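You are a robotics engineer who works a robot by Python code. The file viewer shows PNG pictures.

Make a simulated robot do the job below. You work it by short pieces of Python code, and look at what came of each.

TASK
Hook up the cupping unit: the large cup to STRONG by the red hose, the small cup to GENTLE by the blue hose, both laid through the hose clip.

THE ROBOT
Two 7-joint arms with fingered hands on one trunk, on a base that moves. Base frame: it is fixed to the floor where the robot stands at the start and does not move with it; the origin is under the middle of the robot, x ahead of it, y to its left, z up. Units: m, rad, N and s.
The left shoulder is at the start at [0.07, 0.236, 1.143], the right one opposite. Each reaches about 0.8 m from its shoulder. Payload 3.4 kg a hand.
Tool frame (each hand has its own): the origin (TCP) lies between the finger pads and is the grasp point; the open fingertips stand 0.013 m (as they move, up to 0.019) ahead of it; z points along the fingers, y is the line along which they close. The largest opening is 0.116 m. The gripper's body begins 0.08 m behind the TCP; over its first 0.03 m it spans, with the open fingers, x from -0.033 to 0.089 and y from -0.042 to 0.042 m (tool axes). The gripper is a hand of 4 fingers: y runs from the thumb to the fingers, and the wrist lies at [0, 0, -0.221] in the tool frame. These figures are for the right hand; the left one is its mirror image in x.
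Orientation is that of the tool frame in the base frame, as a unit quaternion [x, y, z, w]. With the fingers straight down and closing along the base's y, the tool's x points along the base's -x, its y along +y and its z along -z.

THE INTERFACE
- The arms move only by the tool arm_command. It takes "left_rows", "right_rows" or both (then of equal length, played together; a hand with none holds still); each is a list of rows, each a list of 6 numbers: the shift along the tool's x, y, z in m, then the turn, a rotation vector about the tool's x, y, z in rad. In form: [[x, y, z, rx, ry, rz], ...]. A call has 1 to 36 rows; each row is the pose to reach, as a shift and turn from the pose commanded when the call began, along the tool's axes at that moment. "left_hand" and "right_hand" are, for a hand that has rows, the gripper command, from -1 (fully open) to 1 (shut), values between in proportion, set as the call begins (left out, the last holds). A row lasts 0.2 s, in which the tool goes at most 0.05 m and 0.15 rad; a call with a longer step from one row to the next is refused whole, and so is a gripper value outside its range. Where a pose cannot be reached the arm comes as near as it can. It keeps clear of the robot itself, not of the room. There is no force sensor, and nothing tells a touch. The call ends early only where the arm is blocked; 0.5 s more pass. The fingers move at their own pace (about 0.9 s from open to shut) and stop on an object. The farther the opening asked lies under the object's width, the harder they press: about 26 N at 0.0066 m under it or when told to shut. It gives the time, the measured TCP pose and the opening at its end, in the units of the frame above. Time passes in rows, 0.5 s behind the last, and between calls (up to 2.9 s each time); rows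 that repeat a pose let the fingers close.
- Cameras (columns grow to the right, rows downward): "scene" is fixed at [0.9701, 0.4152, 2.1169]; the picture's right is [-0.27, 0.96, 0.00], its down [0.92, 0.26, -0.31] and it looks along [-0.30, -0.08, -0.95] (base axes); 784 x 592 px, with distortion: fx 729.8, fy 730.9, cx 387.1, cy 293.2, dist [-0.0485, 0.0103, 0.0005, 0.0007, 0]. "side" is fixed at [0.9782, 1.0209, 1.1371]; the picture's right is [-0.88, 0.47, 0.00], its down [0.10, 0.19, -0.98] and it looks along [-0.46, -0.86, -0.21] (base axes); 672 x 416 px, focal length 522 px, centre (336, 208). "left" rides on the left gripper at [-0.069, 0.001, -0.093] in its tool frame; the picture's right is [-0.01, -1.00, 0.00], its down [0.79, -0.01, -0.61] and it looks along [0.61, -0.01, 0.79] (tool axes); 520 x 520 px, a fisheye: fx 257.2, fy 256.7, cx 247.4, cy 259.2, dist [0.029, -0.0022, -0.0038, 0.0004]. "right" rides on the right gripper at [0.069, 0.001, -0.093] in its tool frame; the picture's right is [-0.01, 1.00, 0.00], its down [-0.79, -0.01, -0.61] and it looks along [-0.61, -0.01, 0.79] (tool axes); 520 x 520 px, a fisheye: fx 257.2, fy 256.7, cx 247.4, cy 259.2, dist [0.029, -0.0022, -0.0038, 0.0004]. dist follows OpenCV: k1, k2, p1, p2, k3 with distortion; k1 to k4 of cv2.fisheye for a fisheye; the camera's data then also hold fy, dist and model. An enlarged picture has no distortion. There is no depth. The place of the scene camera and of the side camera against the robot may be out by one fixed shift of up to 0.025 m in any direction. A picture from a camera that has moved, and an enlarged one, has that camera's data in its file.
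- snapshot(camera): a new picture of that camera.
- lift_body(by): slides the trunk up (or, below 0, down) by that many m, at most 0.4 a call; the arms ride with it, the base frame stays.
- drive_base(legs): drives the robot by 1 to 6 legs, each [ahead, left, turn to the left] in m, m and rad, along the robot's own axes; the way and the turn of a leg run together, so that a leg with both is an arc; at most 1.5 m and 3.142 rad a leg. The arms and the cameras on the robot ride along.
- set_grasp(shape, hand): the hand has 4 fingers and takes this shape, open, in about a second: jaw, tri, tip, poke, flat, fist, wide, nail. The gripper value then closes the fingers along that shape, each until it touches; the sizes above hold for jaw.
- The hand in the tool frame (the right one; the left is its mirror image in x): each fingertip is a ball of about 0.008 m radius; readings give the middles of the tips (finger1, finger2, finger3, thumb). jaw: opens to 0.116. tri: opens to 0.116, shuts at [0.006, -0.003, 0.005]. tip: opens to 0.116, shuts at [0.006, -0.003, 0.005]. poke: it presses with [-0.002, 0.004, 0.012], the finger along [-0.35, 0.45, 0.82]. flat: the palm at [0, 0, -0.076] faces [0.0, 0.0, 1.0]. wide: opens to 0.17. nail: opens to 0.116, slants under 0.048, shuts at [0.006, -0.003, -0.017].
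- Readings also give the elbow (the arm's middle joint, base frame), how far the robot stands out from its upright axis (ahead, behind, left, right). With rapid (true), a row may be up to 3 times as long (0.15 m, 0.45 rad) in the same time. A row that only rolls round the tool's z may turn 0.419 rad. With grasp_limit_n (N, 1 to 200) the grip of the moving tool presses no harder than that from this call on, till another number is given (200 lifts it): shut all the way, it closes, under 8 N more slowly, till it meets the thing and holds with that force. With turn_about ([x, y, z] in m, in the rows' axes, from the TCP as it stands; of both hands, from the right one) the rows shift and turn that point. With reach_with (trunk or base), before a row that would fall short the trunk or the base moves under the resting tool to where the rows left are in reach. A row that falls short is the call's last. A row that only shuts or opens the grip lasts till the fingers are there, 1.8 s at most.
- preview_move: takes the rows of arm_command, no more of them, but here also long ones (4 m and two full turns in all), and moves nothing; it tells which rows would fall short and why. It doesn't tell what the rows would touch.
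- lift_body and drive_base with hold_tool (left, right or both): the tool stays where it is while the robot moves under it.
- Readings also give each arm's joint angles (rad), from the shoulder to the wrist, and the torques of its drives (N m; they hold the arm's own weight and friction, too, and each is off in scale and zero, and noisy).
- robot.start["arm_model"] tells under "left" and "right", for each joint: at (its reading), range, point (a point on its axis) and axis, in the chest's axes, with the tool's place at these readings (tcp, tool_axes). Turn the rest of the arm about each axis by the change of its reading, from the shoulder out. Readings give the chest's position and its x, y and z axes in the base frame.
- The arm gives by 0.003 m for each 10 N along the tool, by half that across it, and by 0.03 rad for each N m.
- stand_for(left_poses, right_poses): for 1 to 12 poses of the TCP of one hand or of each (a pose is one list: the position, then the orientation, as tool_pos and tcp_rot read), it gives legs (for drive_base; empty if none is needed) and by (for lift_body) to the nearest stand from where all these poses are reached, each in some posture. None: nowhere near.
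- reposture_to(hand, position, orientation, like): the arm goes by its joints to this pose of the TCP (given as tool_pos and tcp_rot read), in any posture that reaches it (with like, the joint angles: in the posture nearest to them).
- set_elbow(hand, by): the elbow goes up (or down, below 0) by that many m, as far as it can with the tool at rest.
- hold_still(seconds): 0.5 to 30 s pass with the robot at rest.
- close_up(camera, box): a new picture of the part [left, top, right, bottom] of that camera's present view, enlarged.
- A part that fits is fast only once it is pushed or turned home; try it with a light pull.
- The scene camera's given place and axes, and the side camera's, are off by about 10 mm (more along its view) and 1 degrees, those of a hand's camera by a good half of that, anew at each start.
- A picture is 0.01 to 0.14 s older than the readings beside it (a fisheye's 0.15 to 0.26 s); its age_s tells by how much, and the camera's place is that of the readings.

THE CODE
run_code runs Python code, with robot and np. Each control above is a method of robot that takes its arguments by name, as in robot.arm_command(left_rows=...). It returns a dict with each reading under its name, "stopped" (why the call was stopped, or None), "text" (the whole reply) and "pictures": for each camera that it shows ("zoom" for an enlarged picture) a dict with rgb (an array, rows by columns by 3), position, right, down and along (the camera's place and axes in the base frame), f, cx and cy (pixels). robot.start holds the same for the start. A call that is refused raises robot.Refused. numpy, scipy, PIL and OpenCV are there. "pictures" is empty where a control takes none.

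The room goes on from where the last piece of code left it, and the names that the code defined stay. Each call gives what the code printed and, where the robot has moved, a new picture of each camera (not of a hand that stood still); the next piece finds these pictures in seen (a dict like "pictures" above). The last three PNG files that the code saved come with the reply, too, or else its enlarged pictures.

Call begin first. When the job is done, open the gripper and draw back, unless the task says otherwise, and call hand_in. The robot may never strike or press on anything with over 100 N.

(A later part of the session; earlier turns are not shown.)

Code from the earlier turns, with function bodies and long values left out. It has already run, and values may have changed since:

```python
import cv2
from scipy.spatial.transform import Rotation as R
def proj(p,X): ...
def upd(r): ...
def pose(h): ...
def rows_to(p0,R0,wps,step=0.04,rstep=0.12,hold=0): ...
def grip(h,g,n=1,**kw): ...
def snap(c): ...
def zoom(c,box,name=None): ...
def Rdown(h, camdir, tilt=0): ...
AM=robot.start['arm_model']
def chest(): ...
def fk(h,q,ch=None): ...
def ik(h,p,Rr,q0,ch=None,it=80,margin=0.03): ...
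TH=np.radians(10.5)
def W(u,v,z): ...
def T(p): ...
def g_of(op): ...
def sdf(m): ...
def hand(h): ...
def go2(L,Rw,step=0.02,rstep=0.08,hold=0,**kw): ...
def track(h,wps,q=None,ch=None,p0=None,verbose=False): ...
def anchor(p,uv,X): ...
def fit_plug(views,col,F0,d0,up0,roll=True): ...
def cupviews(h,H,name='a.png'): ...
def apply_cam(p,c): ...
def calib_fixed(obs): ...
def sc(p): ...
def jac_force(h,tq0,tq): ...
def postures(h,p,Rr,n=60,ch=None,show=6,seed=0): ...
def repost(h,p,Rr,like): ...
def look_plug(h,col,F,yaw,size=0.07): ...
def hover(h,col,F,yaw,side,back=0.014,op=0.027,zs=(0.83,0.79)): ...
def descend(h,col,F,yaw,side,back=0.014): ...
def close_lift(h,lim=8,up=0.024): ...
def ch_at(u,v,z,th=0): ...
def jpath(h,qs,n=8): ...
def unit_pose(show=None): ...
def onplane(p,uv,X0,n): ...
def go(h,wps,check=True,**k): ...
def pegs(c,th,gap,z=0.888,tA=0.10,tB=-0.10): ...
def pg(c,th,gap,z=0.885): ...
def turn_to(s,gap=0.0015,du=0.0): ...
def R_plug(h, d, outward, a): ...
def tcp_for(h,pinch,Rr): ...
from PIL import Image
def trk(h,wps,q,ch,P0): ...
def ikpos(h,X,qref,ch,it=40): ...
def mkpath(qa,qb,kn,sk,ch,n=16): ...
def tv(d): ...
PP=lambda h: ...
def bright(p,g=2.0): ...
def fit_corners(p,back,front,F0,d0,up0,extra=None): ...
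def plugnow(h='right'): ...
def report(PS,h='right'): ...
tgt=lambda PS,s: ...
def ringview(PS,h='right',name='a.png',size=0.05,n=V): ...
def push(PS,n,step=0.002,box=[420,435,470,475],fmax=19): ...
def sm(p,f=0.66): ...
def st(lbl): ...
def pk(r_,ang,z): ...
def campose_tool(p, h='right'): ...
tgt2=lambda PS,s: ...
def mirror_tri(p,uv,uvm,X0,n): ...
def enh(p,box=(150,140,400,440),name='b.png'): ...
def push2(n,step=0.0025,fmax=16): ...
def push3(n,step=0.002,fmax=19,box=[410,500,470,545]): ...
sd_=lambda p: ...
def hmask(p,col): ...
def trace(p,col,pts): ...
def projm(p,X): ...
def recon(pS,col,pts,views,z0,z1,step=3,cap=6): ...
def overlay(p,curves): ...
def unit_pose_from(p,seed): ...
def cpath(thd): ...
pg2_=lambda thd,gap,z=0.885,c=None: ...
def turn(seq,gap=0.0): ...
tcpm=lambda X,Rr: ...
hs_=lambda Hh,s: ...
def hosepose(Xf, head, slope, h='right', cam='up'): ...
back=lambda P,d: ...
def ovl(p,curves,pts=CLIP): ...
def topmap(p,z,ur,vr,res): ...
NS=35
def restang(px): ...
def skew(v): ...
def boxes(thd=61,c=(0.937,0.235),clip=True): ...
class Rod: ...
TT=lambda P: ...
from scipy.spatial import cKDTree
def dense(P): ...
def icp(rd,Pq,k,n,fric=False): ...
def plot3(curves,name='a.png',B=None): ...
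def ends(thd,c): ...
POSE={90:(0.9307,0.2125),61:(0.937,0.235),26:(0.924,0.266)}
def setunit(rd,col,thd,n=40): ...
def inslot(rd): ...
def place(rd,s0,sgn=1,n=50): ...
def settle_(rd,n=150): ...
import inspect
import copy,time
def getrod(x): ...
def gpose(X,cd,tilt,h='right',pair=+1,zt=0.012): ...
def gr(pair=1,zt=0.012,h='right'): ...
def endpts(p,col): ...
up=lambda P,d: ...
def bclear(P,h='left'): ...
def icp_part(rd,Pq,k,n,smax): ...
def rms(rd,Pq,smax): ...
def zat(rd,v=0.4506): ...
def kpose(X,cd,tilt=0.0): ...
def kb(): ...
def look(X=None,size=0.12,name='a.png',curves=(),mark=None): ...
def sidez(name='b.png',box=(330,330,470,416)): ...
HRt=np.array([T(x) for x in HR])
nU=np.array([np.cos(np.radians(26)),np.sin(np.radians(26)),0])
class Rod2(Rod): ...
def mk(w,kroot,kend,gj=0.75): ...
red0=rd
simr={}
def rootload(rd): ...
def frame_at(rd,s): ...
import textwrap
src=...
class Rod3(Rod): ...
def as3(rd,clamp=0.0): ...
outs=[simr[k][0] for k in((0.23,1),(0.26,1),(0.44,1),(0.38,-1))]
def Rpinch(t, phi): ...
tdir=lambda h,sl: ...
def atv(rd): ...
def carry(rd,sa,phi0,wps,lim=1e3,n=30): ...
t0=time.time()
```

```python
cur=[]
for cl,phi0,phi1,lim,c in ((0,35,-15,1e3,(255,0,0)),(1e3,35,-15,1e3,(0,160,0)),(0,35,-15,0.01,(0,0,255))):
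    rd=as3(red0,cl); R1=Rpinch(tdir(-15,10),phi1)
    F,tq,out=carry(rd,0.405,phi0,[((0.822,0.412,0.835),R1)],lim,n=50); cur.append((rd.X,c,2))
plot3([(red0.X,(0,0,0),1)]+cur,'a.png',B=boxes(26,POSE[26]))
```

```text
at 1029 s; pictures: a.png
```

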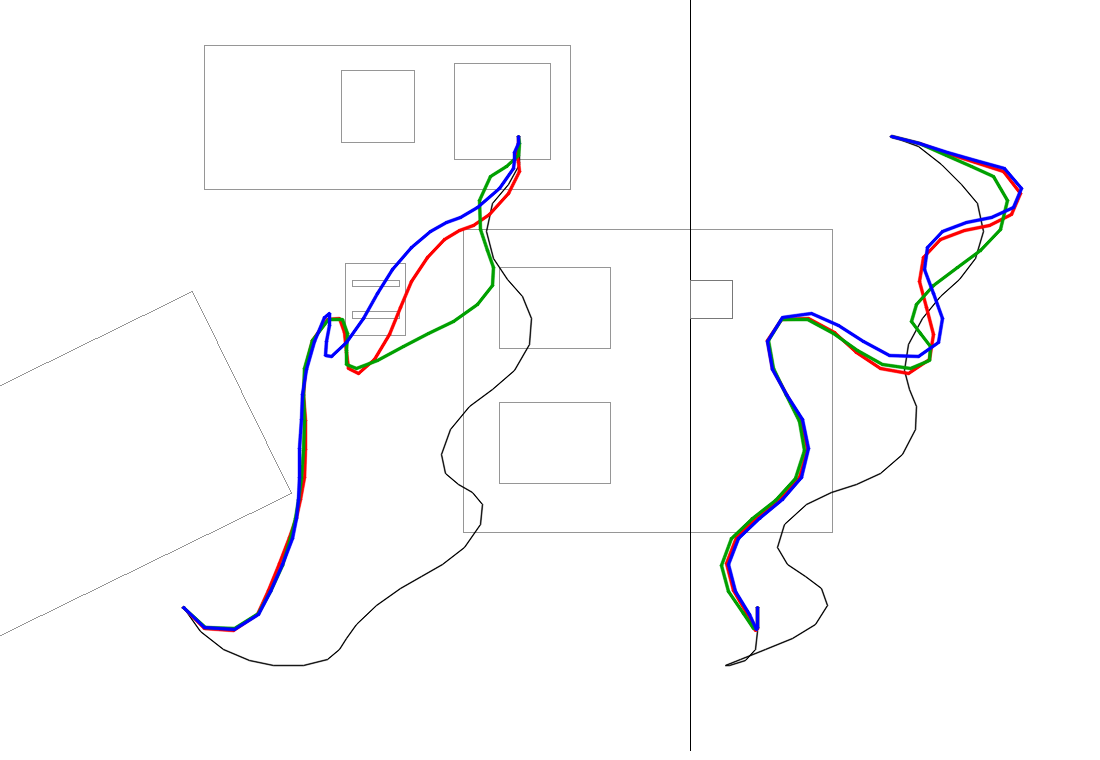

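```python
go('right',[(W(0.95,0.36,1.0),Rdown('right',TH+np.radians(180),0)),(W(0.93,0.36,1.0),Rdown('right',TH+np.radians(232),0))])
grip('right',g_of(0.005),grasp_limit_n=6); hand('right')
def outline(name):
    p0=sd_(snap('side')); u,v=proj(p0,pose('right')[0]); p=sd_(zoom('side',[u-90,v-120,u+90,v+25])); im=np.clip(np.asarray(p['rgb']).astype(float)*2.0,0,255).astype('uint8').copy(); P,Rr=pose('right')
    for y in np.arange(-0.08,0.081,0.02):
        for z in np.arange(-0.14,0.021,0.02):
            a,b=proj(p,P+Rr.apply([0.019,y,z])); cv2.circle(im,(int(a),int(b)),2,(255,255,0) if abs(y)>1e-6 and abs(z)>1e-6 else (255,0,0),-1)
    Image.fromarray(im).save(name)
outline('a.png')
grip('right',g_of(0.03)); hand('right'); outline('b.png')
upd(robot.set_grasp(shape='jaw',hand='right')); grip('right',g_of(0.005)); hand('right'); outline('c.png')
```

```text
right at T [0.9296 0.3587 0.9992] err [-0.4 -1.3 -0.8] rot err 0.006 open 0.116 q [1.349, 0.527, -1.496, 1.841, 1.377, -1.587, -1.175]
right T [0.9296 0.3587 0.9991] open 0.0052 tips [[19.0, 10.4, -18.9], [-18.8, 8.6, -19.2], [-19.7, -8.7, -18.0], [19.6, -10.8, -17.5]] tq [12.42, -0.03, 6.41, 0.41, 0.03, -0.08, -0.08]
right T [0.9296 0.3587 0.9991] open 0.03 tips [[18.8, 22.5, -16.9], [-19.2, 23.3, -16.8], [-18.1, -23.5, -16.8], [19.6, -23.8, -16.9]] tq [12.53, -0.02, 6.45, 0.7, 0.1, -0.06, -0.12]
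right T [0.9296 0.3587 0.9991] open 0.0039 tips [[19.2, 9.9, 6.0], [-19.0, 9.8, 4.9], [-19.2, -10.3, 4.9], [19.1, -10.6, 5.7]] tq [12.52, -0.15, 6.3, 0.46, 0.09, -0.05, -0.1]
at 1040 s; pictures: scene, right, side, a.png, b.png, c.png
```

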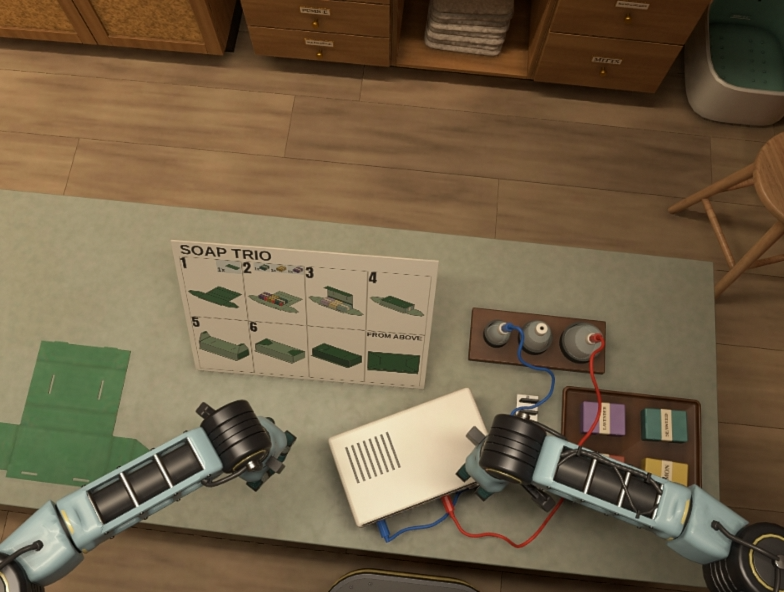

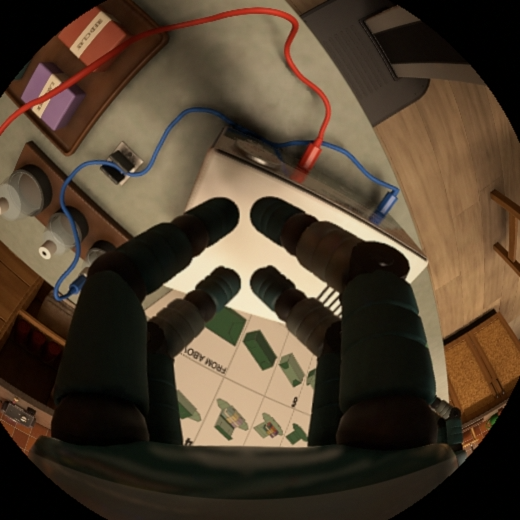

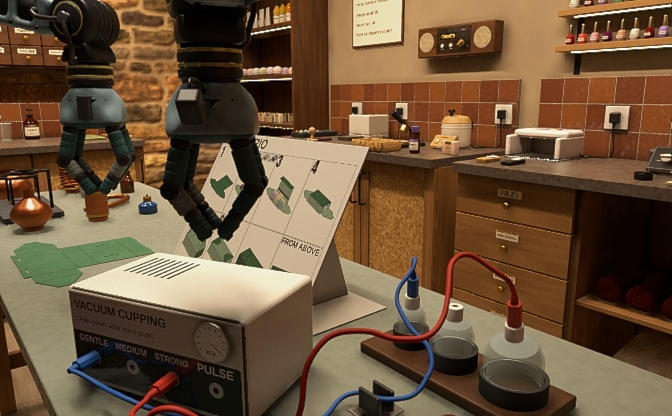

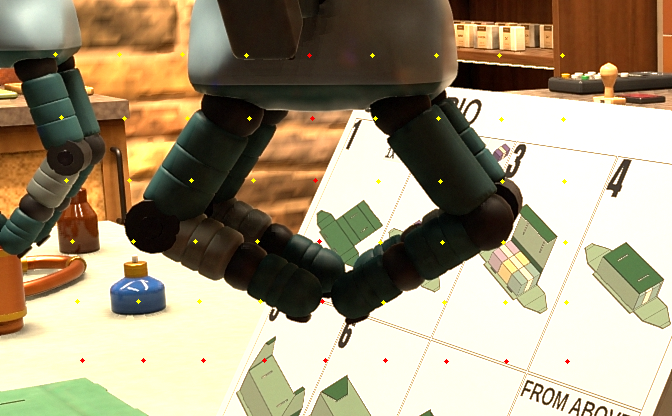

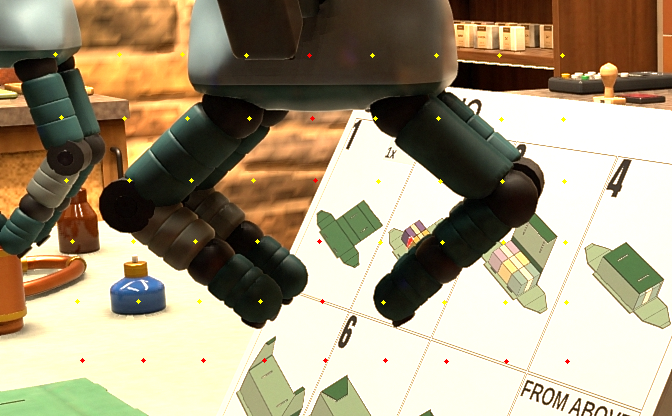

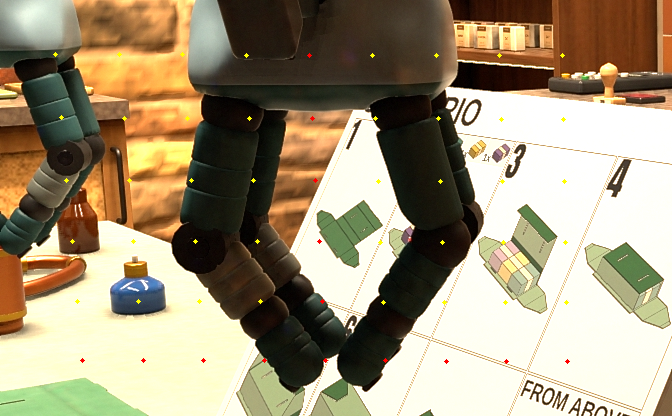

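```python
def atv(rd,s0=0.29):
    P=dense(rd.X); o=[]; j=int(s0*2000)
    for v in (0.466,0.45,0.435):
        i=j+np.argmax(P[j:,1]<v); o.append('%.1f:(%.3f,%.3f)'%(i/20,P[i,0],P[i,2]))
    return ' '.join(o)
t0=time.time(); res={}
print('upstream')
for cl in (0,1e3):
    for phi0,phi1 in ((45,-20),(20,-20),(45,0)):
        for hd,sl in ((-100,-20),(-115,-30)):
            t=tdir(hd,sl); Xf=np.array([0.806,0.483,0.803]); X1=Xf-0.037*t; R1=Rpinch(t,phi1)
            rd=as3(red0,cl); F,tq,out=carry(rd,0.295,phi0,[(X1+[0,0,0.035],R1)],n=45); a=atv(rd); res['u',cl,phi0,phi1,hd]=rd
            print(cl,phi0,phi1,hd,sl,F,round(tq,1),a,round(time.time()-t0))
print('downstream')
for cl in (0,1e3):
    for phi0,phi1 in ((45,-35),(30,-20)):
        for hd,sl in ((-50,10),(-70,15)):
            t=tdir(hd,sl); X1=np.array([0.803,0.42,0.803]); R1=Rpinch(t,phi1)
            rd=as3(red0,cl); F,tq,out=carry(rd,0.375,phi0,[(X1+[0,0,0.03],R1)],n=45); a=atv(rd); res['d',cl,phi0,phi1,hd]=rd
            print(cl,phi0,phi1,hd,sl,F,round(tq,1),a,round(time.time()-t0))
```

```text
upstream
0 45 -20 -100 -20 [-240.   74.  -97.] 14.8 35.6:(0.809,0.823) 37.7:(0.816,0.811) 40.0:(0.831,0.808) 0
0 45 -20 -115 -30 [-357.   65.  -85.] 18.1 36.0:(0.810,0.817) 38.4:(0.820,0.804) 41.0:(0.840,0.803) 1
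0 20 -20 -100 -20 [-103.   94.  -82.] 12.7 35.7:(0.812,0.822) 37.9:(0.821,0.810) 40.2:(0.837,0.808) 1
0 20 -20 -115 -30 [-144.   63.  -69.] 19.2 36.0:(0.811,0.817) 38.4:(0.820,0.804) 40.7:(0.836,0.803) 1
0 45 0 -100 -20 [-136.   91.  -91.] 13.6 35.7:(0.811,0.822) 37.9:(0.820,0.811) 40.1:(0.835,0.808) 2
0 45 0 -115 -30 [-189.   53.  -92.] 19.5 36.0:(0.811,0.817) 38.4:(0.820,0.804) 40.8:(0.837,0.803) 2
1000.0 45 -20 -100 -20 [-351.  117. -116.] 17.6 35.8:(0.810,0.821) 38.0:(0.819,0.808) 40.7:(0.839,0.804) 3
1000.0 45 -20 -115 -30 [-414.  130. -113.] 20.8 36.2:(0.811,0.815) 38.6:(0.822,0.801) 41.5:(0.844,0.800) 3
1000.0 20 -20 -100 -20 [-228.  139. -127.] 16.1 35.9:(0.813,0.820) 38.3:(0.825,0.807) 40.9:(0.845,0.805) 3
1000.0 20 -20 -115 -30 [-223.  141. -114.] 23.1 36.1:(0.812,0.816) 38.6:(0.822,0.801) 41.1:(0.840,0.799) 4
1000.0 45 0 -100 -20 [-256.  136. -129.] 17.0 35.9:(0.813,0.820) 38.2:(0.824,0.807) 40.9:(0.843,0.804) 4
1000.0 45 0 -115 -30 [-259.  136. -119.] 23.1 36.2:(0.811,0.815) 38.6:(0.822,0.801) 41.1:(0.841,0.799) 5
downstream
0 45 -35 -50 10 [-350.  -34.  101.] 8.4 30.1:(0.834,0.880) 32.8:(0.824,0.861) 35.5:(0.808,0.843) 5
0 45 -35 -70 15 [-359.  -77.   94.] 9.6 29.6:(0.842,0.880) 32.1:(0.833,0.863) 35.4:(0.813,0.843) 5
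0 30 -20 -50 10 [-465.  -16.   78.] 11.6 29.0:(0.814,0.905) 30.2:(0.814,0.896) 34.6:(0.805,0.857) 6
0 30 -20 -70 15 [-550.  -77.   87.] 16.1 29.0:(0.823,0.900) 30.9:(0.822,0.887) 35.0:(0.809,0.852) 6
1000.0 45 -35 -50 10 [-491.  -54.  147.] 7.1 30.1:(0.830,0.882) 32.8:(0.821,0.863) 35.6:(0.808,0.843) 6
1000.0 45 -35 -70 15 [-561.  -97.  145.] 9.0 29.6:(0.839,0.882) 32.2:(0.830,0.865) 35.5:(0.812,0.843) 7
1000.0 30 -20 -50 10 [-540.  -35.  163.] 11.6 29.0:(0.811,0.903) 30.8:(0.811,0.891) 34.9:(0.804,0.854) 7
1000.0 30 -20 -70 15 [-699.  -91.  162.] 16.1 29.0:(0.821,0.900) 31.1:(0.819,0.885) 35.1:(0.808,0.850) 8
at 1040 s; pictures: none, as the robot has not moved
```

```python
def addbox(rd,c,h):
    C,Hh,A=rd.B; rd.B=(np.r_[C,[c]],np.r_[Hh,[h]],np.r_[A,[np.eye(3)]])
def wp(Xf,hd,sl,phi,d=0.037):
    t=tdir(hd,sl); return (np.array(Xf)-d*t,Rpinch(t,phi))
def trial(sa,phi0,wps,cl,lim=1e3,w=240,n=30):
    rd=as3(red0,cl); rd.w=w; addbox(rd,(0.7996,0.45,0.78),(0.02,0.03,0.009)); rd.anc=None
    F,tq,out=carry(rd,sa,phi0,wps,lim,n=n); a=atv(rd); an=rd.tor[-1][0]; settle_(rd,140); return rd,out,'F %s tq %.1f an %.0f held %s | free %s'%(F,tq,np.degrees(an),a,inslot(rd))
t0=time.time(); res={}
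for sa in (0.275,0.295):
  for cl in (0,1e3):
    for phi0,phi1,lim in ((30,-15,0.01),(30,-15,1e3),(0,0,1e3),(-20,15,1e3)):
        wps=[wp((0.84,0.46,0.86),-70,-40,(phi0+phi1)/2),wp((0.790,0.445,0.84),-95,-30,phi1),wp((0.790,0.445,0.822),-95,-30,phi1),wp((0.797,0.470,0.817),-95,-25,phi1),wp((0.800,0.485,0.803),-95,-20,phi1)]
        rd,out,s=trial(sa,phi0,wps,cl,lim,n=18); res[sa,cl,phi0,lim]=(rd,out); print(sa,cl,phi0,phi1,lim,s,round(time.time()-t0))
```

```text
0.275 0 30 -15 0.01 F [ -75.   -6. -121.] tq -0.0 an -89 held 40.5:(0.883,0.783) 42.9:(0.897,0.791) 45.0:(0.905,0.803) | free out 1
0.275 0 30 -15 1000.0 F [  -65.   642. -1395.] tq -8.2 an -2 held 34.0:(0.813,0.793) 36.4:(0.830,0.784) 39.0:(0.851,0.782) | free out 3
0.275 0 0 0 1000.0 F [  96.   81. -594.] tq -9.6 an -3 held 35.0:(0.827,0.790) 38.5:(0.856,0.782) 41.9:(0.881,0.796) | free out 5
0.275 0 -20 15 1000.0 F [ -80.    9. -194.] tq -3.5 an -1 held 40.2:(0.881,0.783) 42.6:(0.896,0.791) 44.8:(0.904,0.804) | free out 7
0.275 1000.0 30 -15 0.01 F [ -48.   61. -230.] tq -0.0 an -88 held 40.1:(0.880,0.783) 42.6:(0.896,0.792) 45.0:(0.904,0.808) | free out 9
0.275 1000.0 30 -15 1000.0 F [  -37.   614. -1365.] tq -4.3 an -1 held 33.9:(0.813,0.793) 36.5:(0.831,0.784) 39.4:(0.855,0.782) | free out 10
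0.275 1000.0 0 0 1000.0 F [  86.  149. -602.] tq -7.3 an -2 held 35.0:(0.827,0.790) 38.4:(0.855,0.782) 41.4:(0.879,0.791) | free out 12
0.275 1000.0 -20 15 1000.0 F [ -24.   81. -283.] tq -2.8 an -1 held 39.8:(0.877,0.783) 42.4:(0.894,0.792) 44.8:(0.903,0.808) | free out 14
0.295 0 30 -15 0.01 F [-355.  322. -112.] tq -0.0 an -175 held 35.2:(0.800,0.804) 36.9:(0.802,0.805) 38.6:(0.809,0.803) | free s 37-38 v 0.443-0.437 z 0.815-0.805 16
0.295 0 30 -15 1000.0 F [ -17.  751. -514.] tq 8.0 an 2 held 35.4:(0.801,0.795) 37.0:(0.803,0.792) 38.6:(0.809,0.792) | free s 37-38 v 0.445-0.435 z 0.811-0.801 18
0.295 0 0 0 1000.0 F [ 105.  415. -253.] tq 1.5 an 0 held 35.4:(0.803,0.796) 37.0:(0.805,0.793) 38.6:(0.809,0.794) | free s 37-38 v 0.444-0.435 z 0.813-0.802 19
0.295 0 -20 15 1000.0 F [-186.  -44.  -67.] tq 3.8 an 1 held 36.5:(0.823,0.791) 39.2:(0.842,0.783) 41.6:(0.858,0.790) | free out 21
0.295 1000.0 30 -15 0.01 F [-503.  333.   15.] tq 0.0 an 155 held 35.2:(0.799,0.800) 36.9:(0.801,0.798) 38.6:(0.809,0.794) | free s 35-38 v 0.465-0.436 z 0.805-0.795 23
0.295 1000.0 30 -15 1000.0 F [ -95.  807. -563.] tq 13.6 an 4 held 35.4:(0.801,0.795) 37.0:(0.804,0.792) 38.6:(0.810,0.792) | free s 36-38 v 0.449-0.436 z 0.810-0.798 25
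0.295 1000.0 0 0 1000.0 F [ 146.  624. -340.] tq 3.0 an 1 held 35.4:(0.803,0.796) 37.0:(0.805,0.792) 38.6:(0.810,0.792) | free out 27
0.295 1000.0 -20 15 1000.0 F [-160.   36. -116.] tq 3.0 an 1 held 37.0:(0.829,0.790) 40.0:(0.852,0.783) 42.4:(0.867,0.792) | free out 28
at 1040 s; pictures: none, as the robot has not moved
```

```python
def plot4(curves,name,box=(0.72,0.95,0.36,0.58)):
    S=2600; u0,u1,v0,v1=box; Hh_=int((u1-u0)*S); Wd=int((v1-v0)*S); im=np.full((Hh_,Wd*2+20,3),255,'uint8')
    top=lambda X:(int((X[1]-v0)*S),int((X[0]-u0)*S)); sid=lambda X:(Wd+20+int((X[1]-v0)*S),Hh_-20-int((X[2]-0.78)*S))
    C,Hh,A=boxes(26,POSE[26])
    for c,h,a in list(zip(C,Hh,A))[1:]:
        cs=[c+a@(h*[i,j,0]) for i,j in((1,1),(1,-1),(-1,-1),(-1,1))]; cv2.polylines(im,[np.array([top(x) for x in cs])],True,(150,150,150),1)
    for P,col,th in curves: cv2.polylines(im,[np.array([top(x) for x in P])],False,col,th,cv2.LINE_AA)
    im[:,Wd:]=255; cv2.line(im,sid([0,v0,0.78]),sid([0,v1,0.78]),(0,0,0),1); cv2.rectangle(im,sid([0,0.435,0.78]),sid([0,0.466,0.808]),(120,120,120),1)
    for P,col,th in curves:
        Q=P[(P[:,1]>v0)&(P[:,0]<0.9)]; cv2.polylines(im,[np.array([sid(x) for x in Q])],False,col,th,cv2.LINE_AA)
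    Image.fromarray(im).save(name)
cols=[(255,160,0),(0,160,0),(0,0,255),(200,0,200),(255,0,0)]
for nm,k in (('a.png',(0.295,0,30,1e3)),('b.png',(0.295,1e3,30,0.01)),('c.png',(0.275,0,30,0.01))):
    rd,out=res[k]; plot4([(o,c,2) for o,c in zip(out,cols)]+[(rd.X,(0,0,0),1)],nm)
```

```text
at 1040 s; pictures: a.png, b.png, c.png
```

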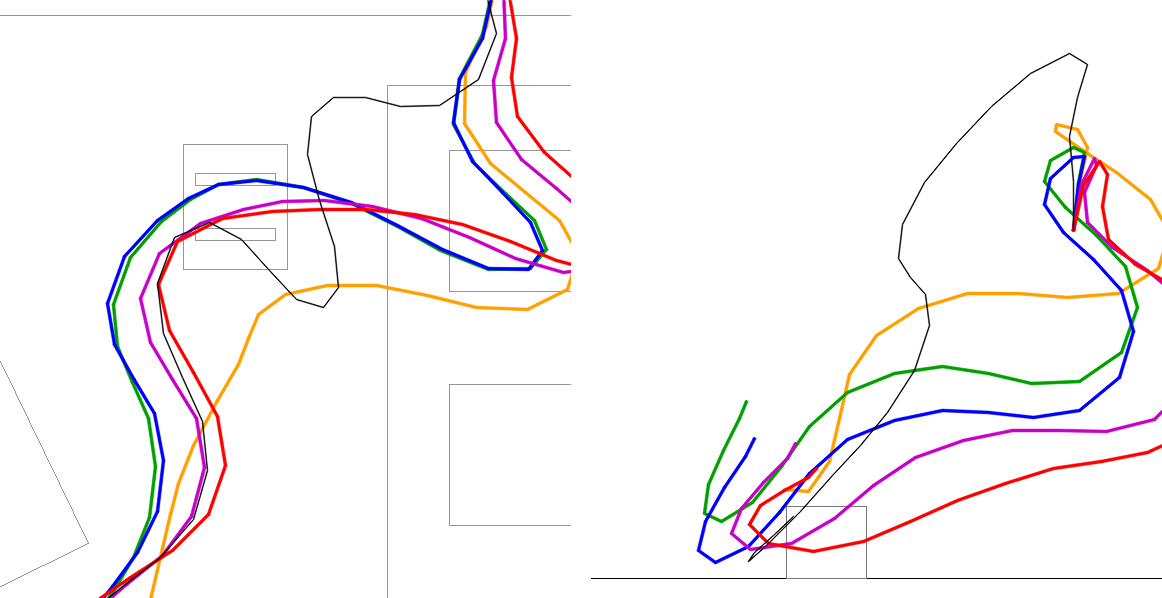

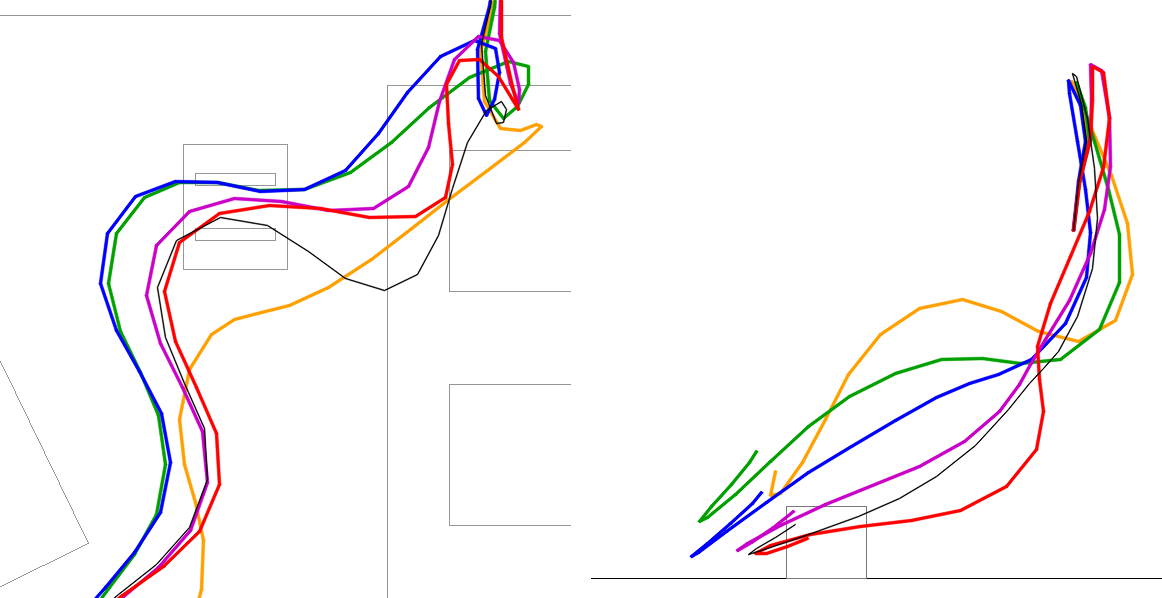

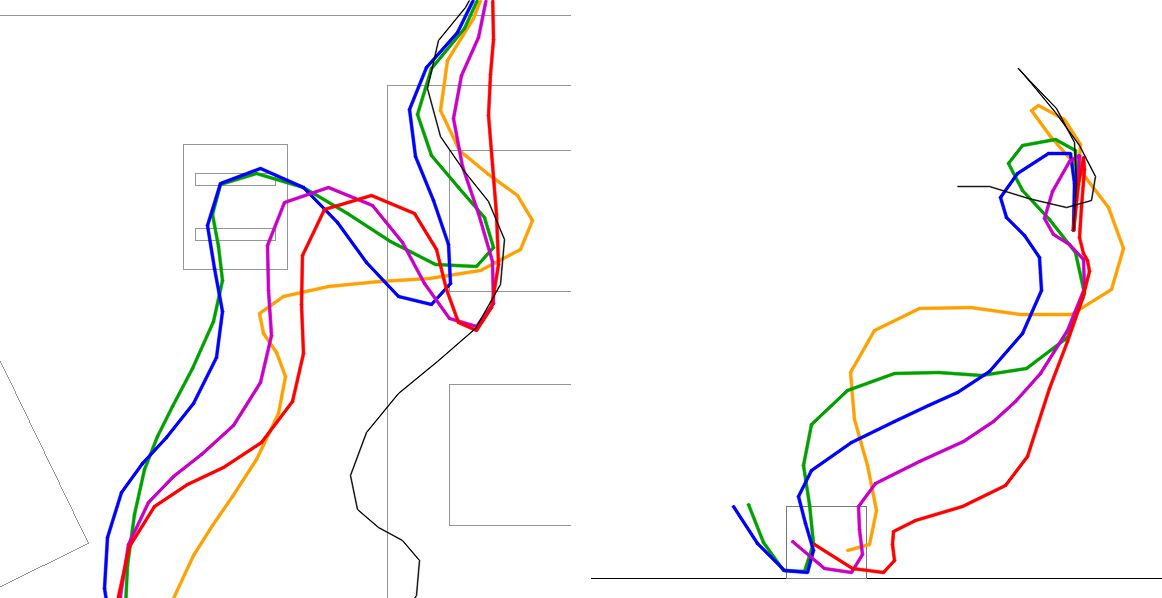

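```python
t0=time.time(); res={}
def path(phi0,phi1,hdf=-95,slf=-20):
    return [wp((0.85,0.465,0.865),-55,-45,phi0*0.4+phi1*0.6),wp((0.792,0.448,0.84),-95,-30,phi1),wp((0.792,0.448,0.822),-95,-30,phi1),wp((0.798,0.470,0.817),-95,-25,phi1),wp((0.802,0.485,0.803),hdf,slf,phi1)]
for sa in (0.289,0.302):
  for cl in (0,1e3):
    for phi0,phi1,lim in ((60,-40,1e3),(60,-40,8),(85,-50,1e3)):
        rd,out,s=trial(sa,phi0,path(phi0,phi1),cl,lim,n=18); res[sa,cl,phi0,lim]=(rd,out); print(sa,cl,phi0,phi1,lim,s,round(time.time()-t0))
for nm,k in (('a.png',(0.289,0,60,1e3)),('b.png',(0.289,1e3,60,1e3)),('c.png',(0.302,0,60,1e3))):
    rd,out=res[k]; plot4([(o,c,2) for o,c in zip(out,cols)]+[(rd.X,(0,0,0),1)],nm)
```

```text
0.289 0 60 -40 1000.0 F [-391.  500. -666.] tq 15.8 an 5 held 34.8:(0.799,0.796) 36.5:(0.800,0.792) 38.1:(0.806,0.791) | free s 35-38 v 0.466-0.436 z 0.802-0.796 2
0.289 0 60 -40 8 F [-394.  208. -212.] tq 8.0 an 36 held 34.8:(0.799,0.797) 36.5:(0.799,0.794) 38.1:(0.805,0.792) | free s 35-38 v 0.466-0.435 z 0.801-0.794 3
0.289 0 85 -50 1000.0 F [-503.   83. -189.] tq 13.9 an 4 held 34.8:(0.798,0.797) 36.5:(0.799,0.794) 38.1:(0.805,0.792) | free s 35-38 v 0.466-0.436 z 0.802-0.795 5
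0.289 1000.0 60 -40 1000.0 F [-456.  572. -606.] tq 18.1 an 5 held 34.8:(0.800,0.796) 36.5:(0.801,0.793) 38.1:(0.806,0.791) | free s 35-38 v 0.465-0.435 z 0.803-0.794 7
0.289 1000.0 60 -40 8 F [-522.  112. -152.] tq 8.0 an 51 held 34.8:(0.799,0.798) 36.5:(0.800,0.795) 38.1:(0.805,0.793) | free s 35-38 v 0.466-0.435 z 0.803-0.794 9
0.289 1000.0 85 -50 1000.0 F [-509.  140. -245.] tq 10.9 an 3 held 34.8:(0.799,0.798) 36.5:(0.799,0.794) 38.1:(0.805,0.792) | free s 35-38 v 0.466-0.435 z 0.803-0.794 11
0.302 0 60 -40 1000.0 F [-247.  637. -457.] tq 17.7 an 5 held 36.0:(0.801,0.797) 37.6:(0.802,0.794) 39.3:(0.809,0.796) | free s 37-39 v 0.453-0.435 z 0.812-0.796 13
0.302 0 60 -40 8 F [-242.  441. -122.] tq 8.0 an 58 held 36.0:(0.800,0.799) 37.6:(0.801,0.796) 39.3:(0.809,0.796) | free s 36-39 v 0.466-0.436 z 0.807-0.795 14
0.302 0 85 -50 1000.0 F [-333.  417. -246.] tq 13.5 an 4 held 36.0:(0.800,0.798) 37.6:(0.801,0.796) 39.3:(0.809,0.796) | free s 36-39 v 0.466-0.436 z 0.807-0.795 16
0.302 1000.0 60 -40 1000.0 F [-312.  673. -412.] tq 21.3 an 6 held 36.0:(0.801,0.796) 37.6:(0.802,0.793) 39.3:(0.810,0.793) | free s 36-39 v 0.466-0.436 z 0.807-0.794 18
0.302 1000.0 60 -40 8 F [-394.  441. -108.] tq 8.0 an 64 held 36.0:(0.800,0.798) 37.6:(0.801,0.796) 39.4:(0.810,0.794) | free s 36-39 v 0.466-0.437 z 0.806-0.794 20
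0.302 1000.0 85 -50 1000.0 F [-371.  498. -230.] tq 14.2 an 4 held 36.0:(0.800,0.797) 37.6:(0.802,0.794) 39.4:(0.810,0.793) | free s 36-39 v 0.466-0.437 z 0.807-0.794 22
at 1040 s; pictures: a.png, b.png, c.png
```

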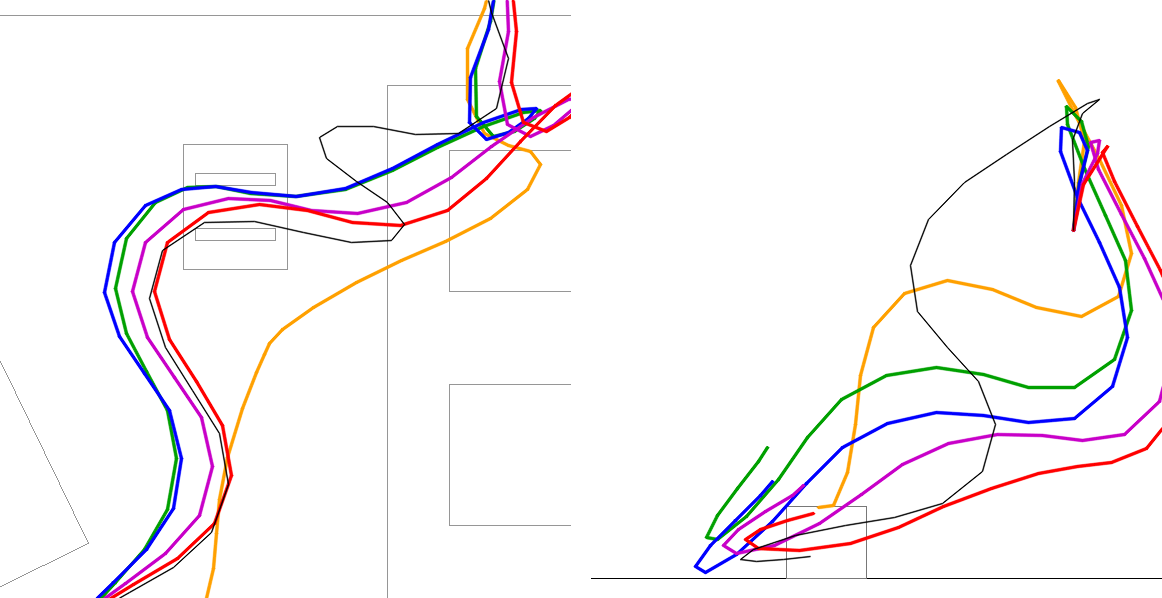

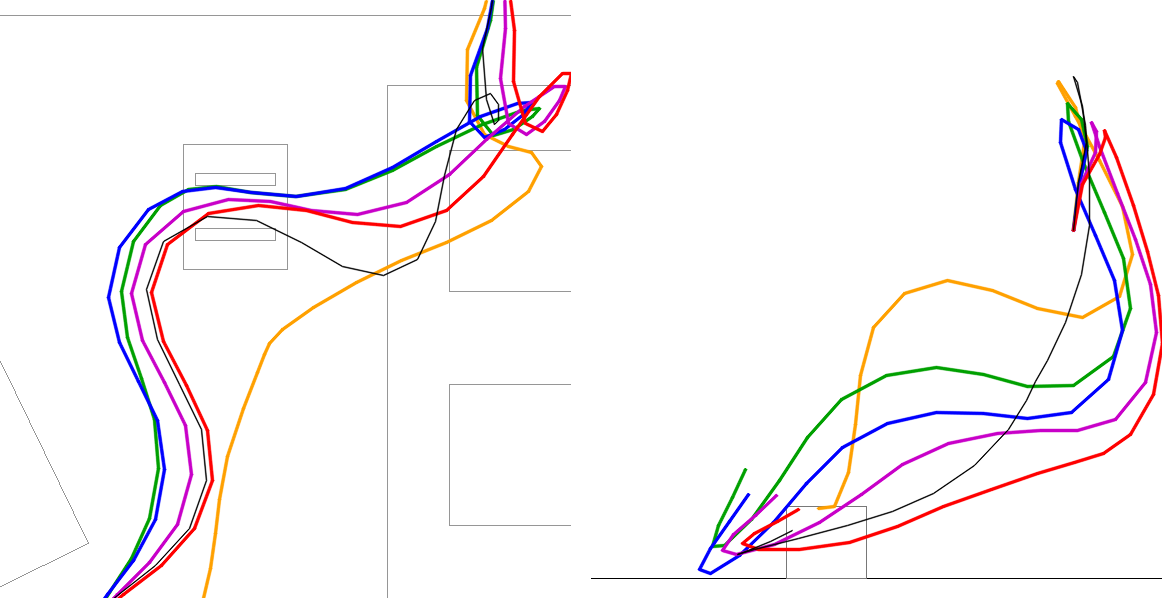

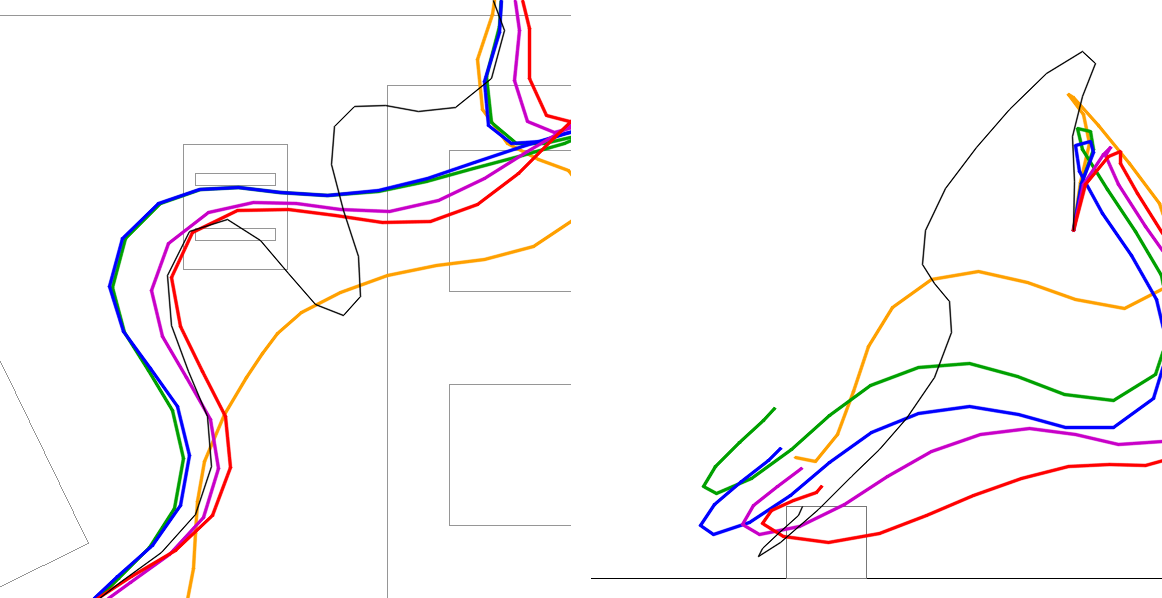

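```python
RT=R.from_rotvec([0,0,TH])
def hp(Xf,t,phi,h,zt=0.004):
    t=np.array(t,float)/np.linalg.norm(t); Rt=Rpinch(t,phi); c=np.array(Xf)-0.019*t
    if h=='right': Rt=Rt*R.from_rotvec([0,0,np.pi])
    Rb=RT*Rt; return W(*c)-Rb.apply([0,0,zt]),Rb
Xf0=HRt[64]*0.6+HRt[63]*0.4; t0_=Xf0-HRt[56]; print(Xf0,t0_,np.linalg.norm(t0_))
def hpath(h,phi0=60,phi1=-40):
    P0=hp(Xf0,t0_,phi0,h)
    return [back(P0,0.06),P0,hp((0.85,0.465,0.865),tdir(-55,-45),phi0*0.4+phi1*0.6,h),hp((0.792,0.448,0.84),tdir(-95,-30),phi1,h),hp((0.792,0.448,0.822),tdir(-95,-30),phi1,h),hp((0.802,0.485,0.803),tdir(-95,-20),phi1,h)]
for h in ('left','right'):
    print(h); PP_=hpath(h)
    for i in (1,5): print(i); postures(h,*PP_[i],n=30,show=4)
```

```text
[0.9247 0.4989 0.9041] [ 0.0272 -0.0022 -0.0246] 0.03675907743978807
left
1
0.61 [ 0.75  0.21 -1.45  1.39 -2.03  0.2  -1.15] elbow [1.09 0.03 1.08]
0.58 [ 1.09  0.18 -1.88  1.4  -0.91 -0.12 -1.86] elbow [1.04 0.04 1.14]
0.57 [ 1.01  0.2  -1.78  1.4  -0.44 -0.07 -2.43] elbow [1.05 0.03 1.12]
0.5 [ 0.89  0.21 -1.62  1.4   0.77 -0.1   2.5 ] elbow [1.07 0.03 1.1 ]
5
right
1
0.18 [ 0.1  -0.22 -0.51  1.42 -1.33 -1.81  2.43] elbow [1.23 0.46 1.02]
0.15 [ 0.08 -0.25 -0.48  1.42  1.77  1.78 -0.72] elbow [1.24 0.45 1.02]
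0.05 [ 1.41  0.02 -2.32  1.42  1.13 -1.95 -2.62] elbow [1.02 0.52 1.21]
0.05 [ 1.4   0.02 -2.31  1.42 -2.02  1.96  0.52] elbow [1.02 0.52 1.21]
5
0.77 [ 0.89  0.56 -1.63  1.48  0.16 -1.23 -1.79] elbow [1.09 0.65 1.12]
0.77 [ 0.44  0.46 -1.    1.48 -0.16 -1.23 -2.17] elbow [1.16 0.63 1.05]
0.43 [ 0.15  0.14 -0.47  1.48 -0.47 -1.11 -2.57] elbow [1.22 0.56 1.01]
0.28 [ 0.05 -0.12 -0.19  1.48  2.49  0.98  0.32] elbow [1.24 0.49 1.01]
at 1040 s; pictures: none, as the robot has not moved
```

```python
c0,C0=chest(); print(T(c0))
PR=hpath('right'); rg=np.array(AM['right']['range'])
def scan(ch,q0,PR=PR,h='right'):
    q,e=ik(h,*PR[0],q0,ch,it=150); qs=[q]; worst=e
    for a,b in zip(PR[:-1],PR[1:]):
        for p,Rr in rows_to(*a,[b],0.02,0.08): q,e=ik(h,p,Rr,q,ch); worst=max(worst,e); qs.append(q)
    qs=np.array(qs); m=np.minimum(qs-rg[:,0],rg[:,1]-qs).min(0); return worst,m,qs
du=T(c0)[0]-1.3546
for v in (0.296,0.2,0.1,0.02):
    for z in (1.26,1.33):
        ch=ch_at(1.35+du,v,z,np.pi); w_,m,qs=scan(ch,[1.2,0.3,-1.9,1.4,1.0,-1.5,-2.4]); print(v,z,round(w_,4),'margin',np.round(m.min(),2),m.argmin()+1,np.round(qs[0],2),np.round(qs[-1],2),'elbow',np.round(T(fk('right',qs[0],ch)[2][3]),2))
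```

```text
[1.3491 0.2926 1.2749]
0.296 1.26 0.0001 margin 0.04 6 [ 1.54 -0.17 -2.35  1.43  1.38 -1.97 -2.55] [ 1.42  0.38 -2.36  1.55  0.54 -1.12 -1.33] elbow [1.01 0.47 1.23]
0.296 1.33 0.0001 margin 0.03 6 [ 1.25 -0.17 -2.31  1.18  1.13 -1.98 -2.62] [ 1.14  0.33 -2.23  1.26  0.39 -1.05 -1.38] elbow [1.03 0.47 1.23]
0.2 1.26 0.0001 margin 0.03 6 [ 1.56  0.16 -2.35  1.71  1.17 -1.97 -2.52] [ 1.36  0.71 -2.26  1.61  0.34 -1.02 -1.47] elbow [1.   0.46 1.24]
0.2 1.33 0.0001 margin 0.03 6 [ 1.28  0.17 -2.28  1.48  0.95 -1.98 -2.59] [ 1.08  0.62 -2.1   1.33  0.22 -0.93 -1.47] elbow [1.02 0.46 1.23]
0.1 1.26 0.0001 margin 0.03 6 [ 1.54  0.55 -2.35  1.88  0.85 -1.98 -2.64] [ 1.27  0.97 -2.13  1.56  0.24 -0.82 -1.63] elbow [1.03 0.46 1.23]
0.1 1.33 0.0002 margin 0.12 6 [ 1.34  0.46 -2.34  1.66  0.78 -1.89 -2.62] [ 1.06  0.81 -2.07  1.27  0.13 -0.72 -1.5 ] elbow [1.03 0.44 1.25]
0.02 1.26 0.0001 margin 0.1 3 [ 1.57  0.8  -2.41  1.93  0.64 -1.88 -2.77] [ 1.25  1.08 -2.11  1.43  0.22 -0.6  -1.7 ] elbow [1.07 0.44 1.24]
0.02 1.33 0.0001 margin 0.11 3 [ 1.38  0.67 -2.41  1.71  0.63 -1.78 -2.68] [ 1.02  0.89 -2.03  1.12  0.07 -0.5  -1.5 ] elbow [1.06 0.41 1.27]
at 1040 s; pictures: none, as the robot has not moved
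```

```python
for phi0 in (40,50):
    for sa in (0.276,0.283,0.296):
        for cl in (0,1e3):
            rd,out,s=trial(sa,phi0,path(phi0,-40),cl,12,n=16); print(phi0,sa,cl,s)
for phi0 in (40,50):
  PRx=hpath('right',phi0,-40)
  for v,z in ((0.2,1.30),(0.12,1.30),(0.12,1.34)):
    ch=ch_at(1.35+du,v,z,np.pi); w_,m,qs=scan(ch,[1.2,0.5,-1.9,1.6,0.9,-1.5,-2.2],PRx); print(phi0,v,z,round(w_,4),'margin',np.round(m.min(),2),m.argmin()+1,np.round(qs[0],2),np.round(qs[-1],2))
```

```text
40 0.276 0 F [ -582.   847. -1254.] tq 7.2 an 2 held 33.4:(0.806,0.797) 35.2:(0.813,0.791) 37.1:(0.823,0.787) | free out
40 0.276 1000.0 F [ -565.   956. -1226.] tq 8.5 an 2 held 33.4:(0.806,0.797) 35.3:(0.814,0.790) 37.2:(0.826,0.785) | free out
40 0.283 0 F [-733. 1343. -924.] tq 11.6 an 3 held 34.0:(0.805,0.797) 35.8:(0.809,0.793) 37.5:(0.817,0.791) | free s 34-37 v 0.466-0.435 z 0.800-0.795
40 0.283 1000.0 F [-882. 1266. -747.] tq 12.0 an 11 held 34.0:(0.804,0.797) 35.8:(0.809,0.793) 37.5:(0.817,0.791) | free s 34-36 v 0.466-0.446 z 0.799-0.795
40 0.296 0 F [-353.  724. -558.] tq 12.0 an 17 held 35.4:(0.801,0.795) 37.0:(0.802,0.792) 38.7:(0.810,0.792) | free s 35-38 v 0.466-0.435 z 0.804-0.795
40 0.296 1000.0 F [-458.  478. -174.] tq 12.0 an 60 held 35.3:(0.800,0.797) 37.0:(0.802,0.794) 38.7:(0.809,0.792) | free s 35-38 v 0.465-0.437 z 0.804-0.794
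50 0.276 0 F [ -758.   934. -1017.] tq 7.8 an 2 held 33.4:(0.806,0.797) 35.2:(0.813,0.792) 37.0:(0.823,0.788) | free out
50 0.276 1000.0 F [ -718.   674. -1042.] tq 9.4 an 3 held 33.4:(0.806,0.797) 35.2:(0.813,0.792) 37.1:(0.823,0.787) | free out
50 0.283 0 F [-561.  444. -703.] tq 12.0 an 9 held 34.1:(0.800,0.796) 35.8:(0.801,0.792) 37.4:(0.806,0.791) | free s 34-38 v 0.466-0.435 z 0.801-0.795
50 0.283 1000.0 F [-927. 1185. -627.] tq 12.0 an 8 held 34.0:(0.804,0.797) 35.8:(0.809,0.793) 37.5:(0.817,0.791) | free s 34-36 v 0.466-0.446 z 0.799-0.795
50 0.296 0 F [-407.  696. -482.] tq 12.0 an 20 held 35.4:(0.800,0.796) 37.0:(0.802,0.792) 38.7:(0.810,0.792) | free s 35-38 v 0.466-0.436 z 0.803-0.794
50 0.296 1000.0 F [-457.  489. -175.] tq 12.0 an 50 held 35.3:(0.800,0.797) 37.0:(0.802,0.794) 38.7:(0.810,0.792) | free s 35-38 v 0.465-0.437 z 0.804-0.794
40 0.2 1.3 0.0001 margin 0.11 6 [ 1.46  0.52 -2.24  2.05  0.7  -1.89 -2.59] [ 1.08  0.71 -2.    1.46  0.22 -1.   -1.58]
40 0.12 1.3 0.0001 margin 0.16 3 [ 1.53  0.8  -2.36  2.15  0.51 -1.77 -2.69] [ 1.1   0.87 -2.02  1.43  0.17 -0.82 -1.59]
40 0.12 1.34 0.0002 margin 0.15 3 [ 1.43  0.73 -2.38  2.02  0.48 -1.72 -2.63] [ 1.    0.76 -2.01  1.24  0.12 -0.75 -1.52]
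50 0.2 1.3 0.0001 margin 0.03 6 [ 1.4   0.36 -2.23  1.84  0.84 -1.98 -2.57] [ 1.11  0.7  -2.03  1.46  0.23 -0.99 -1.55]
50 0.12 1.3 0.0002 margin 0.11 6 [ 1.45  0.62 -2.31  1.96  0.68 -1.89 -2.64] [ 1.11  0.86 -2.03  1.43  0.17 -0.82 -1.58]
50 0.12 1.34 0.0001 margin 0.18 6 [ 1.36  0.55 -2.33  1.83  0.65 -1.83 -2.6 ] [ 1.01  0.76 -2.03  1.24  0.12 -0.75 -1.51]
at 1040 s; pictures: none, as the robot has not moved
```

```python
def spheres(o,h='right'):
    S=[]
    for x in (-0.019,0.019):
        for sg in (-1,1):
            tip=np.array([x,sg*(o/2+0.008),0.005]); kn=np.array([x,sg*(0.039+0.33*o),-0.039-0.05*o]); b=np.array([x,sg*0.03,-0.08])
            for f in (0,0.2,0.4,0.6,0.8): S.append((tip+(kn-tip)*f,0.0085,'fing'))
            for f in (0,0.5,1): S.append((kn+(b-kn)*f,0.011,'knuck'))
    for x in (-0.015,0.015):
        for y in (-0.024,0,0.024):
            for z in (-0.098,-0.12): S.append((np.array([x,y,z]),0.021,'body'))
    for z in (-0.15,-0.18,-0.22): S.append((np.array([0,0,z]),0.04 if z>-0.2 else 0.052,'wrist'))
    S+=[(np.array([0.069,0,-0.097]),0.024,'cam'),(np.array([-0.043,0,-0.112]),0.022,'box')]
    if h=='left': S=[(p*[-1,1,1],r,n) for p,r,n in S]
    return S
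OB=[('table',(0.8,0.4,0.68),(1,1,0.1),0),('wallN',(0.7885,0.4506,0.79),(0.0025,0.0154,0.019),0),('wallF',(0.8096,0.4506,0.79),(0.0025,0.0154,0.019),0),('unit',(0.9163,0.2488,0.84),(0.075,0.125,0.065),26),('tray',(0.854,0.632,0.78),(0.102,0.126,0.015),0),('soap',(0.805,0.57,0.79),(0.027,0.037,0.03),0),('soap2',(0.895,0.57,0.79),(0.027,0.037,0.03),0),('rack',(0.678,0.458,0.78),(0.048,0.122,0.012),0),('cupM',(0.671,0.452,0.8),(0.024,0.024,0.07),0),('cupL',(0.68,0.538,0.8),(0.034,0.034,0.115),0),('cupS',(0.675,0.387,0.8),(0.022,0.022,0.1),0)]
def clear(P,o=0.005,h='right',lim=0.02,hose=None):
    p,Rr=P; S=spheres(o,h); X=np.array([T(p+Rr.apply(s[0])) for s in S]); r=np.array([s[1] for s in S]); out=[]
    for n,c,hh,a in OB:
        q=np.abs(R.from_rotvec([0,0,np.radians(a)]).inv().apply(X-c))-hh; d=np.linalg.norm(np.maximum(q,0),axis=1)+np.minimum(q.max(1),0)-r
        if d.min()<lim: out.append('%s/%s %.0f'%(n,S[d.argmin()][2],d.min()*1000))
    for n,Hh in (hose or {}).items():
        d=cKDTree(dense(Hh)).query(X)[0]-r-0.0027
        if d.min()<lim: out.append('%s/%s %.0f'%(n,S[d.argmin()][2],d.min()*1000))
    return out
Xf0=np.array([np.interp(64.8,np.arange(len(HRt)),HRt[:,i]) for i in range(3)]); Xr0=np.array([np.interp(57.1,np.arange(len(HRt)),HRt[:,i]) for i in range(3)]); t0_=Xf0-Xr0; print(Xf0,Xr0,np.linalg.norm(t0_))
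P0=hp(Xf0,t0_,50,'right'); print('z0',T(P0[1].apply([0,0,1])),'y0',T(P0[1].apply([0,1,0])))
for d,dz in ((0,0),(0.02,0),(0.035,0),(0.035,0.02),(0.05,0.04)): print(d,dz,clear(up(back(P0,d),dz),0.035,hose={'red':HRt}))
def seq(phi0=50,phi1=-40):
    return [hp((0.85,0.465,0.865),tdir(-55,-45),phi0*0.4+phi1*0.6,'right'),hp((0.792,0.448,0.84),tdir(-95,-30),phi1,'right'),hp((0.792,0.448,0.822),tdir(-95,-30),phi1,'right'),hp((0.798,0.470,0.817),tdir(-95,-25),phi1,'right'),hp((0.802,0.485,0.803),tdir(-95,-20),phi1,'right')]
Sq=[P0]+seq()
for i,(a,b) in enumerate(zip(Sq[:-1],Sq[1:])):
    rows=rows_to(*a,[b],0.02,0.25)
    for P in rows: print(i,np.round(T(P[0]),3),clear(P))
```

```text
[0.9272 0.4998 0.8987] [0.9024 0.4996 0.9268] 0.03745586136017522
z0 [-0.4885  0.7618 -0.4255] y0 [0.5686 0.6478 0.507 ]
0 0 ['red/fing 14']
0.02 0 ['unit/knuck 13', 'red/fing 19']
0.035 0 ['unit/knuck 4']
0.035 0.02 ['unit/knuck 16']
0.05 0.04 []
0 [0.902 0.492 0.908] ['unit/knuck 13']
0 [0.888 0.488 0.901] ['unit/body 11']
0 [0.873 0.483 0.895] ['unit/box 8']
0 [0.859 0.478 0.888] ['unit/box 3']
0 [0.844 0.474 0.881] ['unit/box 3']
1 [0.828 0.47  0.872] ['unit/box -5']
1 [0.812 0.466 0.862] ['unit/box -9']
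1 [0.796 0.463 0.852] ['wallN/fing 17', 'wallF/fing 17', 'unit/box -8']
2 [0.796 0.463 0.834] ['wallN/fing 2', 'wallF/fing 1', 'unit/box -8']
3 [0.799 0.474 0.831] ['wallN/fing 4', 'wallF/fing -3', 'unit/box 3']
3 [0.802 0.486 0.828] ['wallN/fing 5', 'wallF/fing -2', 'unit/wrist 14', 'soap/fing 18']
4 [0.804 0.494 0.82 ] ['table/fing 15', 'wallN/fing 3', 'wallF/fing 5', 'unit/wrist 18', 'tray/fing 14', 'soap/fing 10']
4 [0.806 0.502 0.812] ['table/fing 7', 'wallN/fing 9', 'wallF/fing 12', 'tray/fing 5', 'soap/fing 2', 'soap2/knuck 10']
at 1040 s; pictures: none, as the robot has not moved
```

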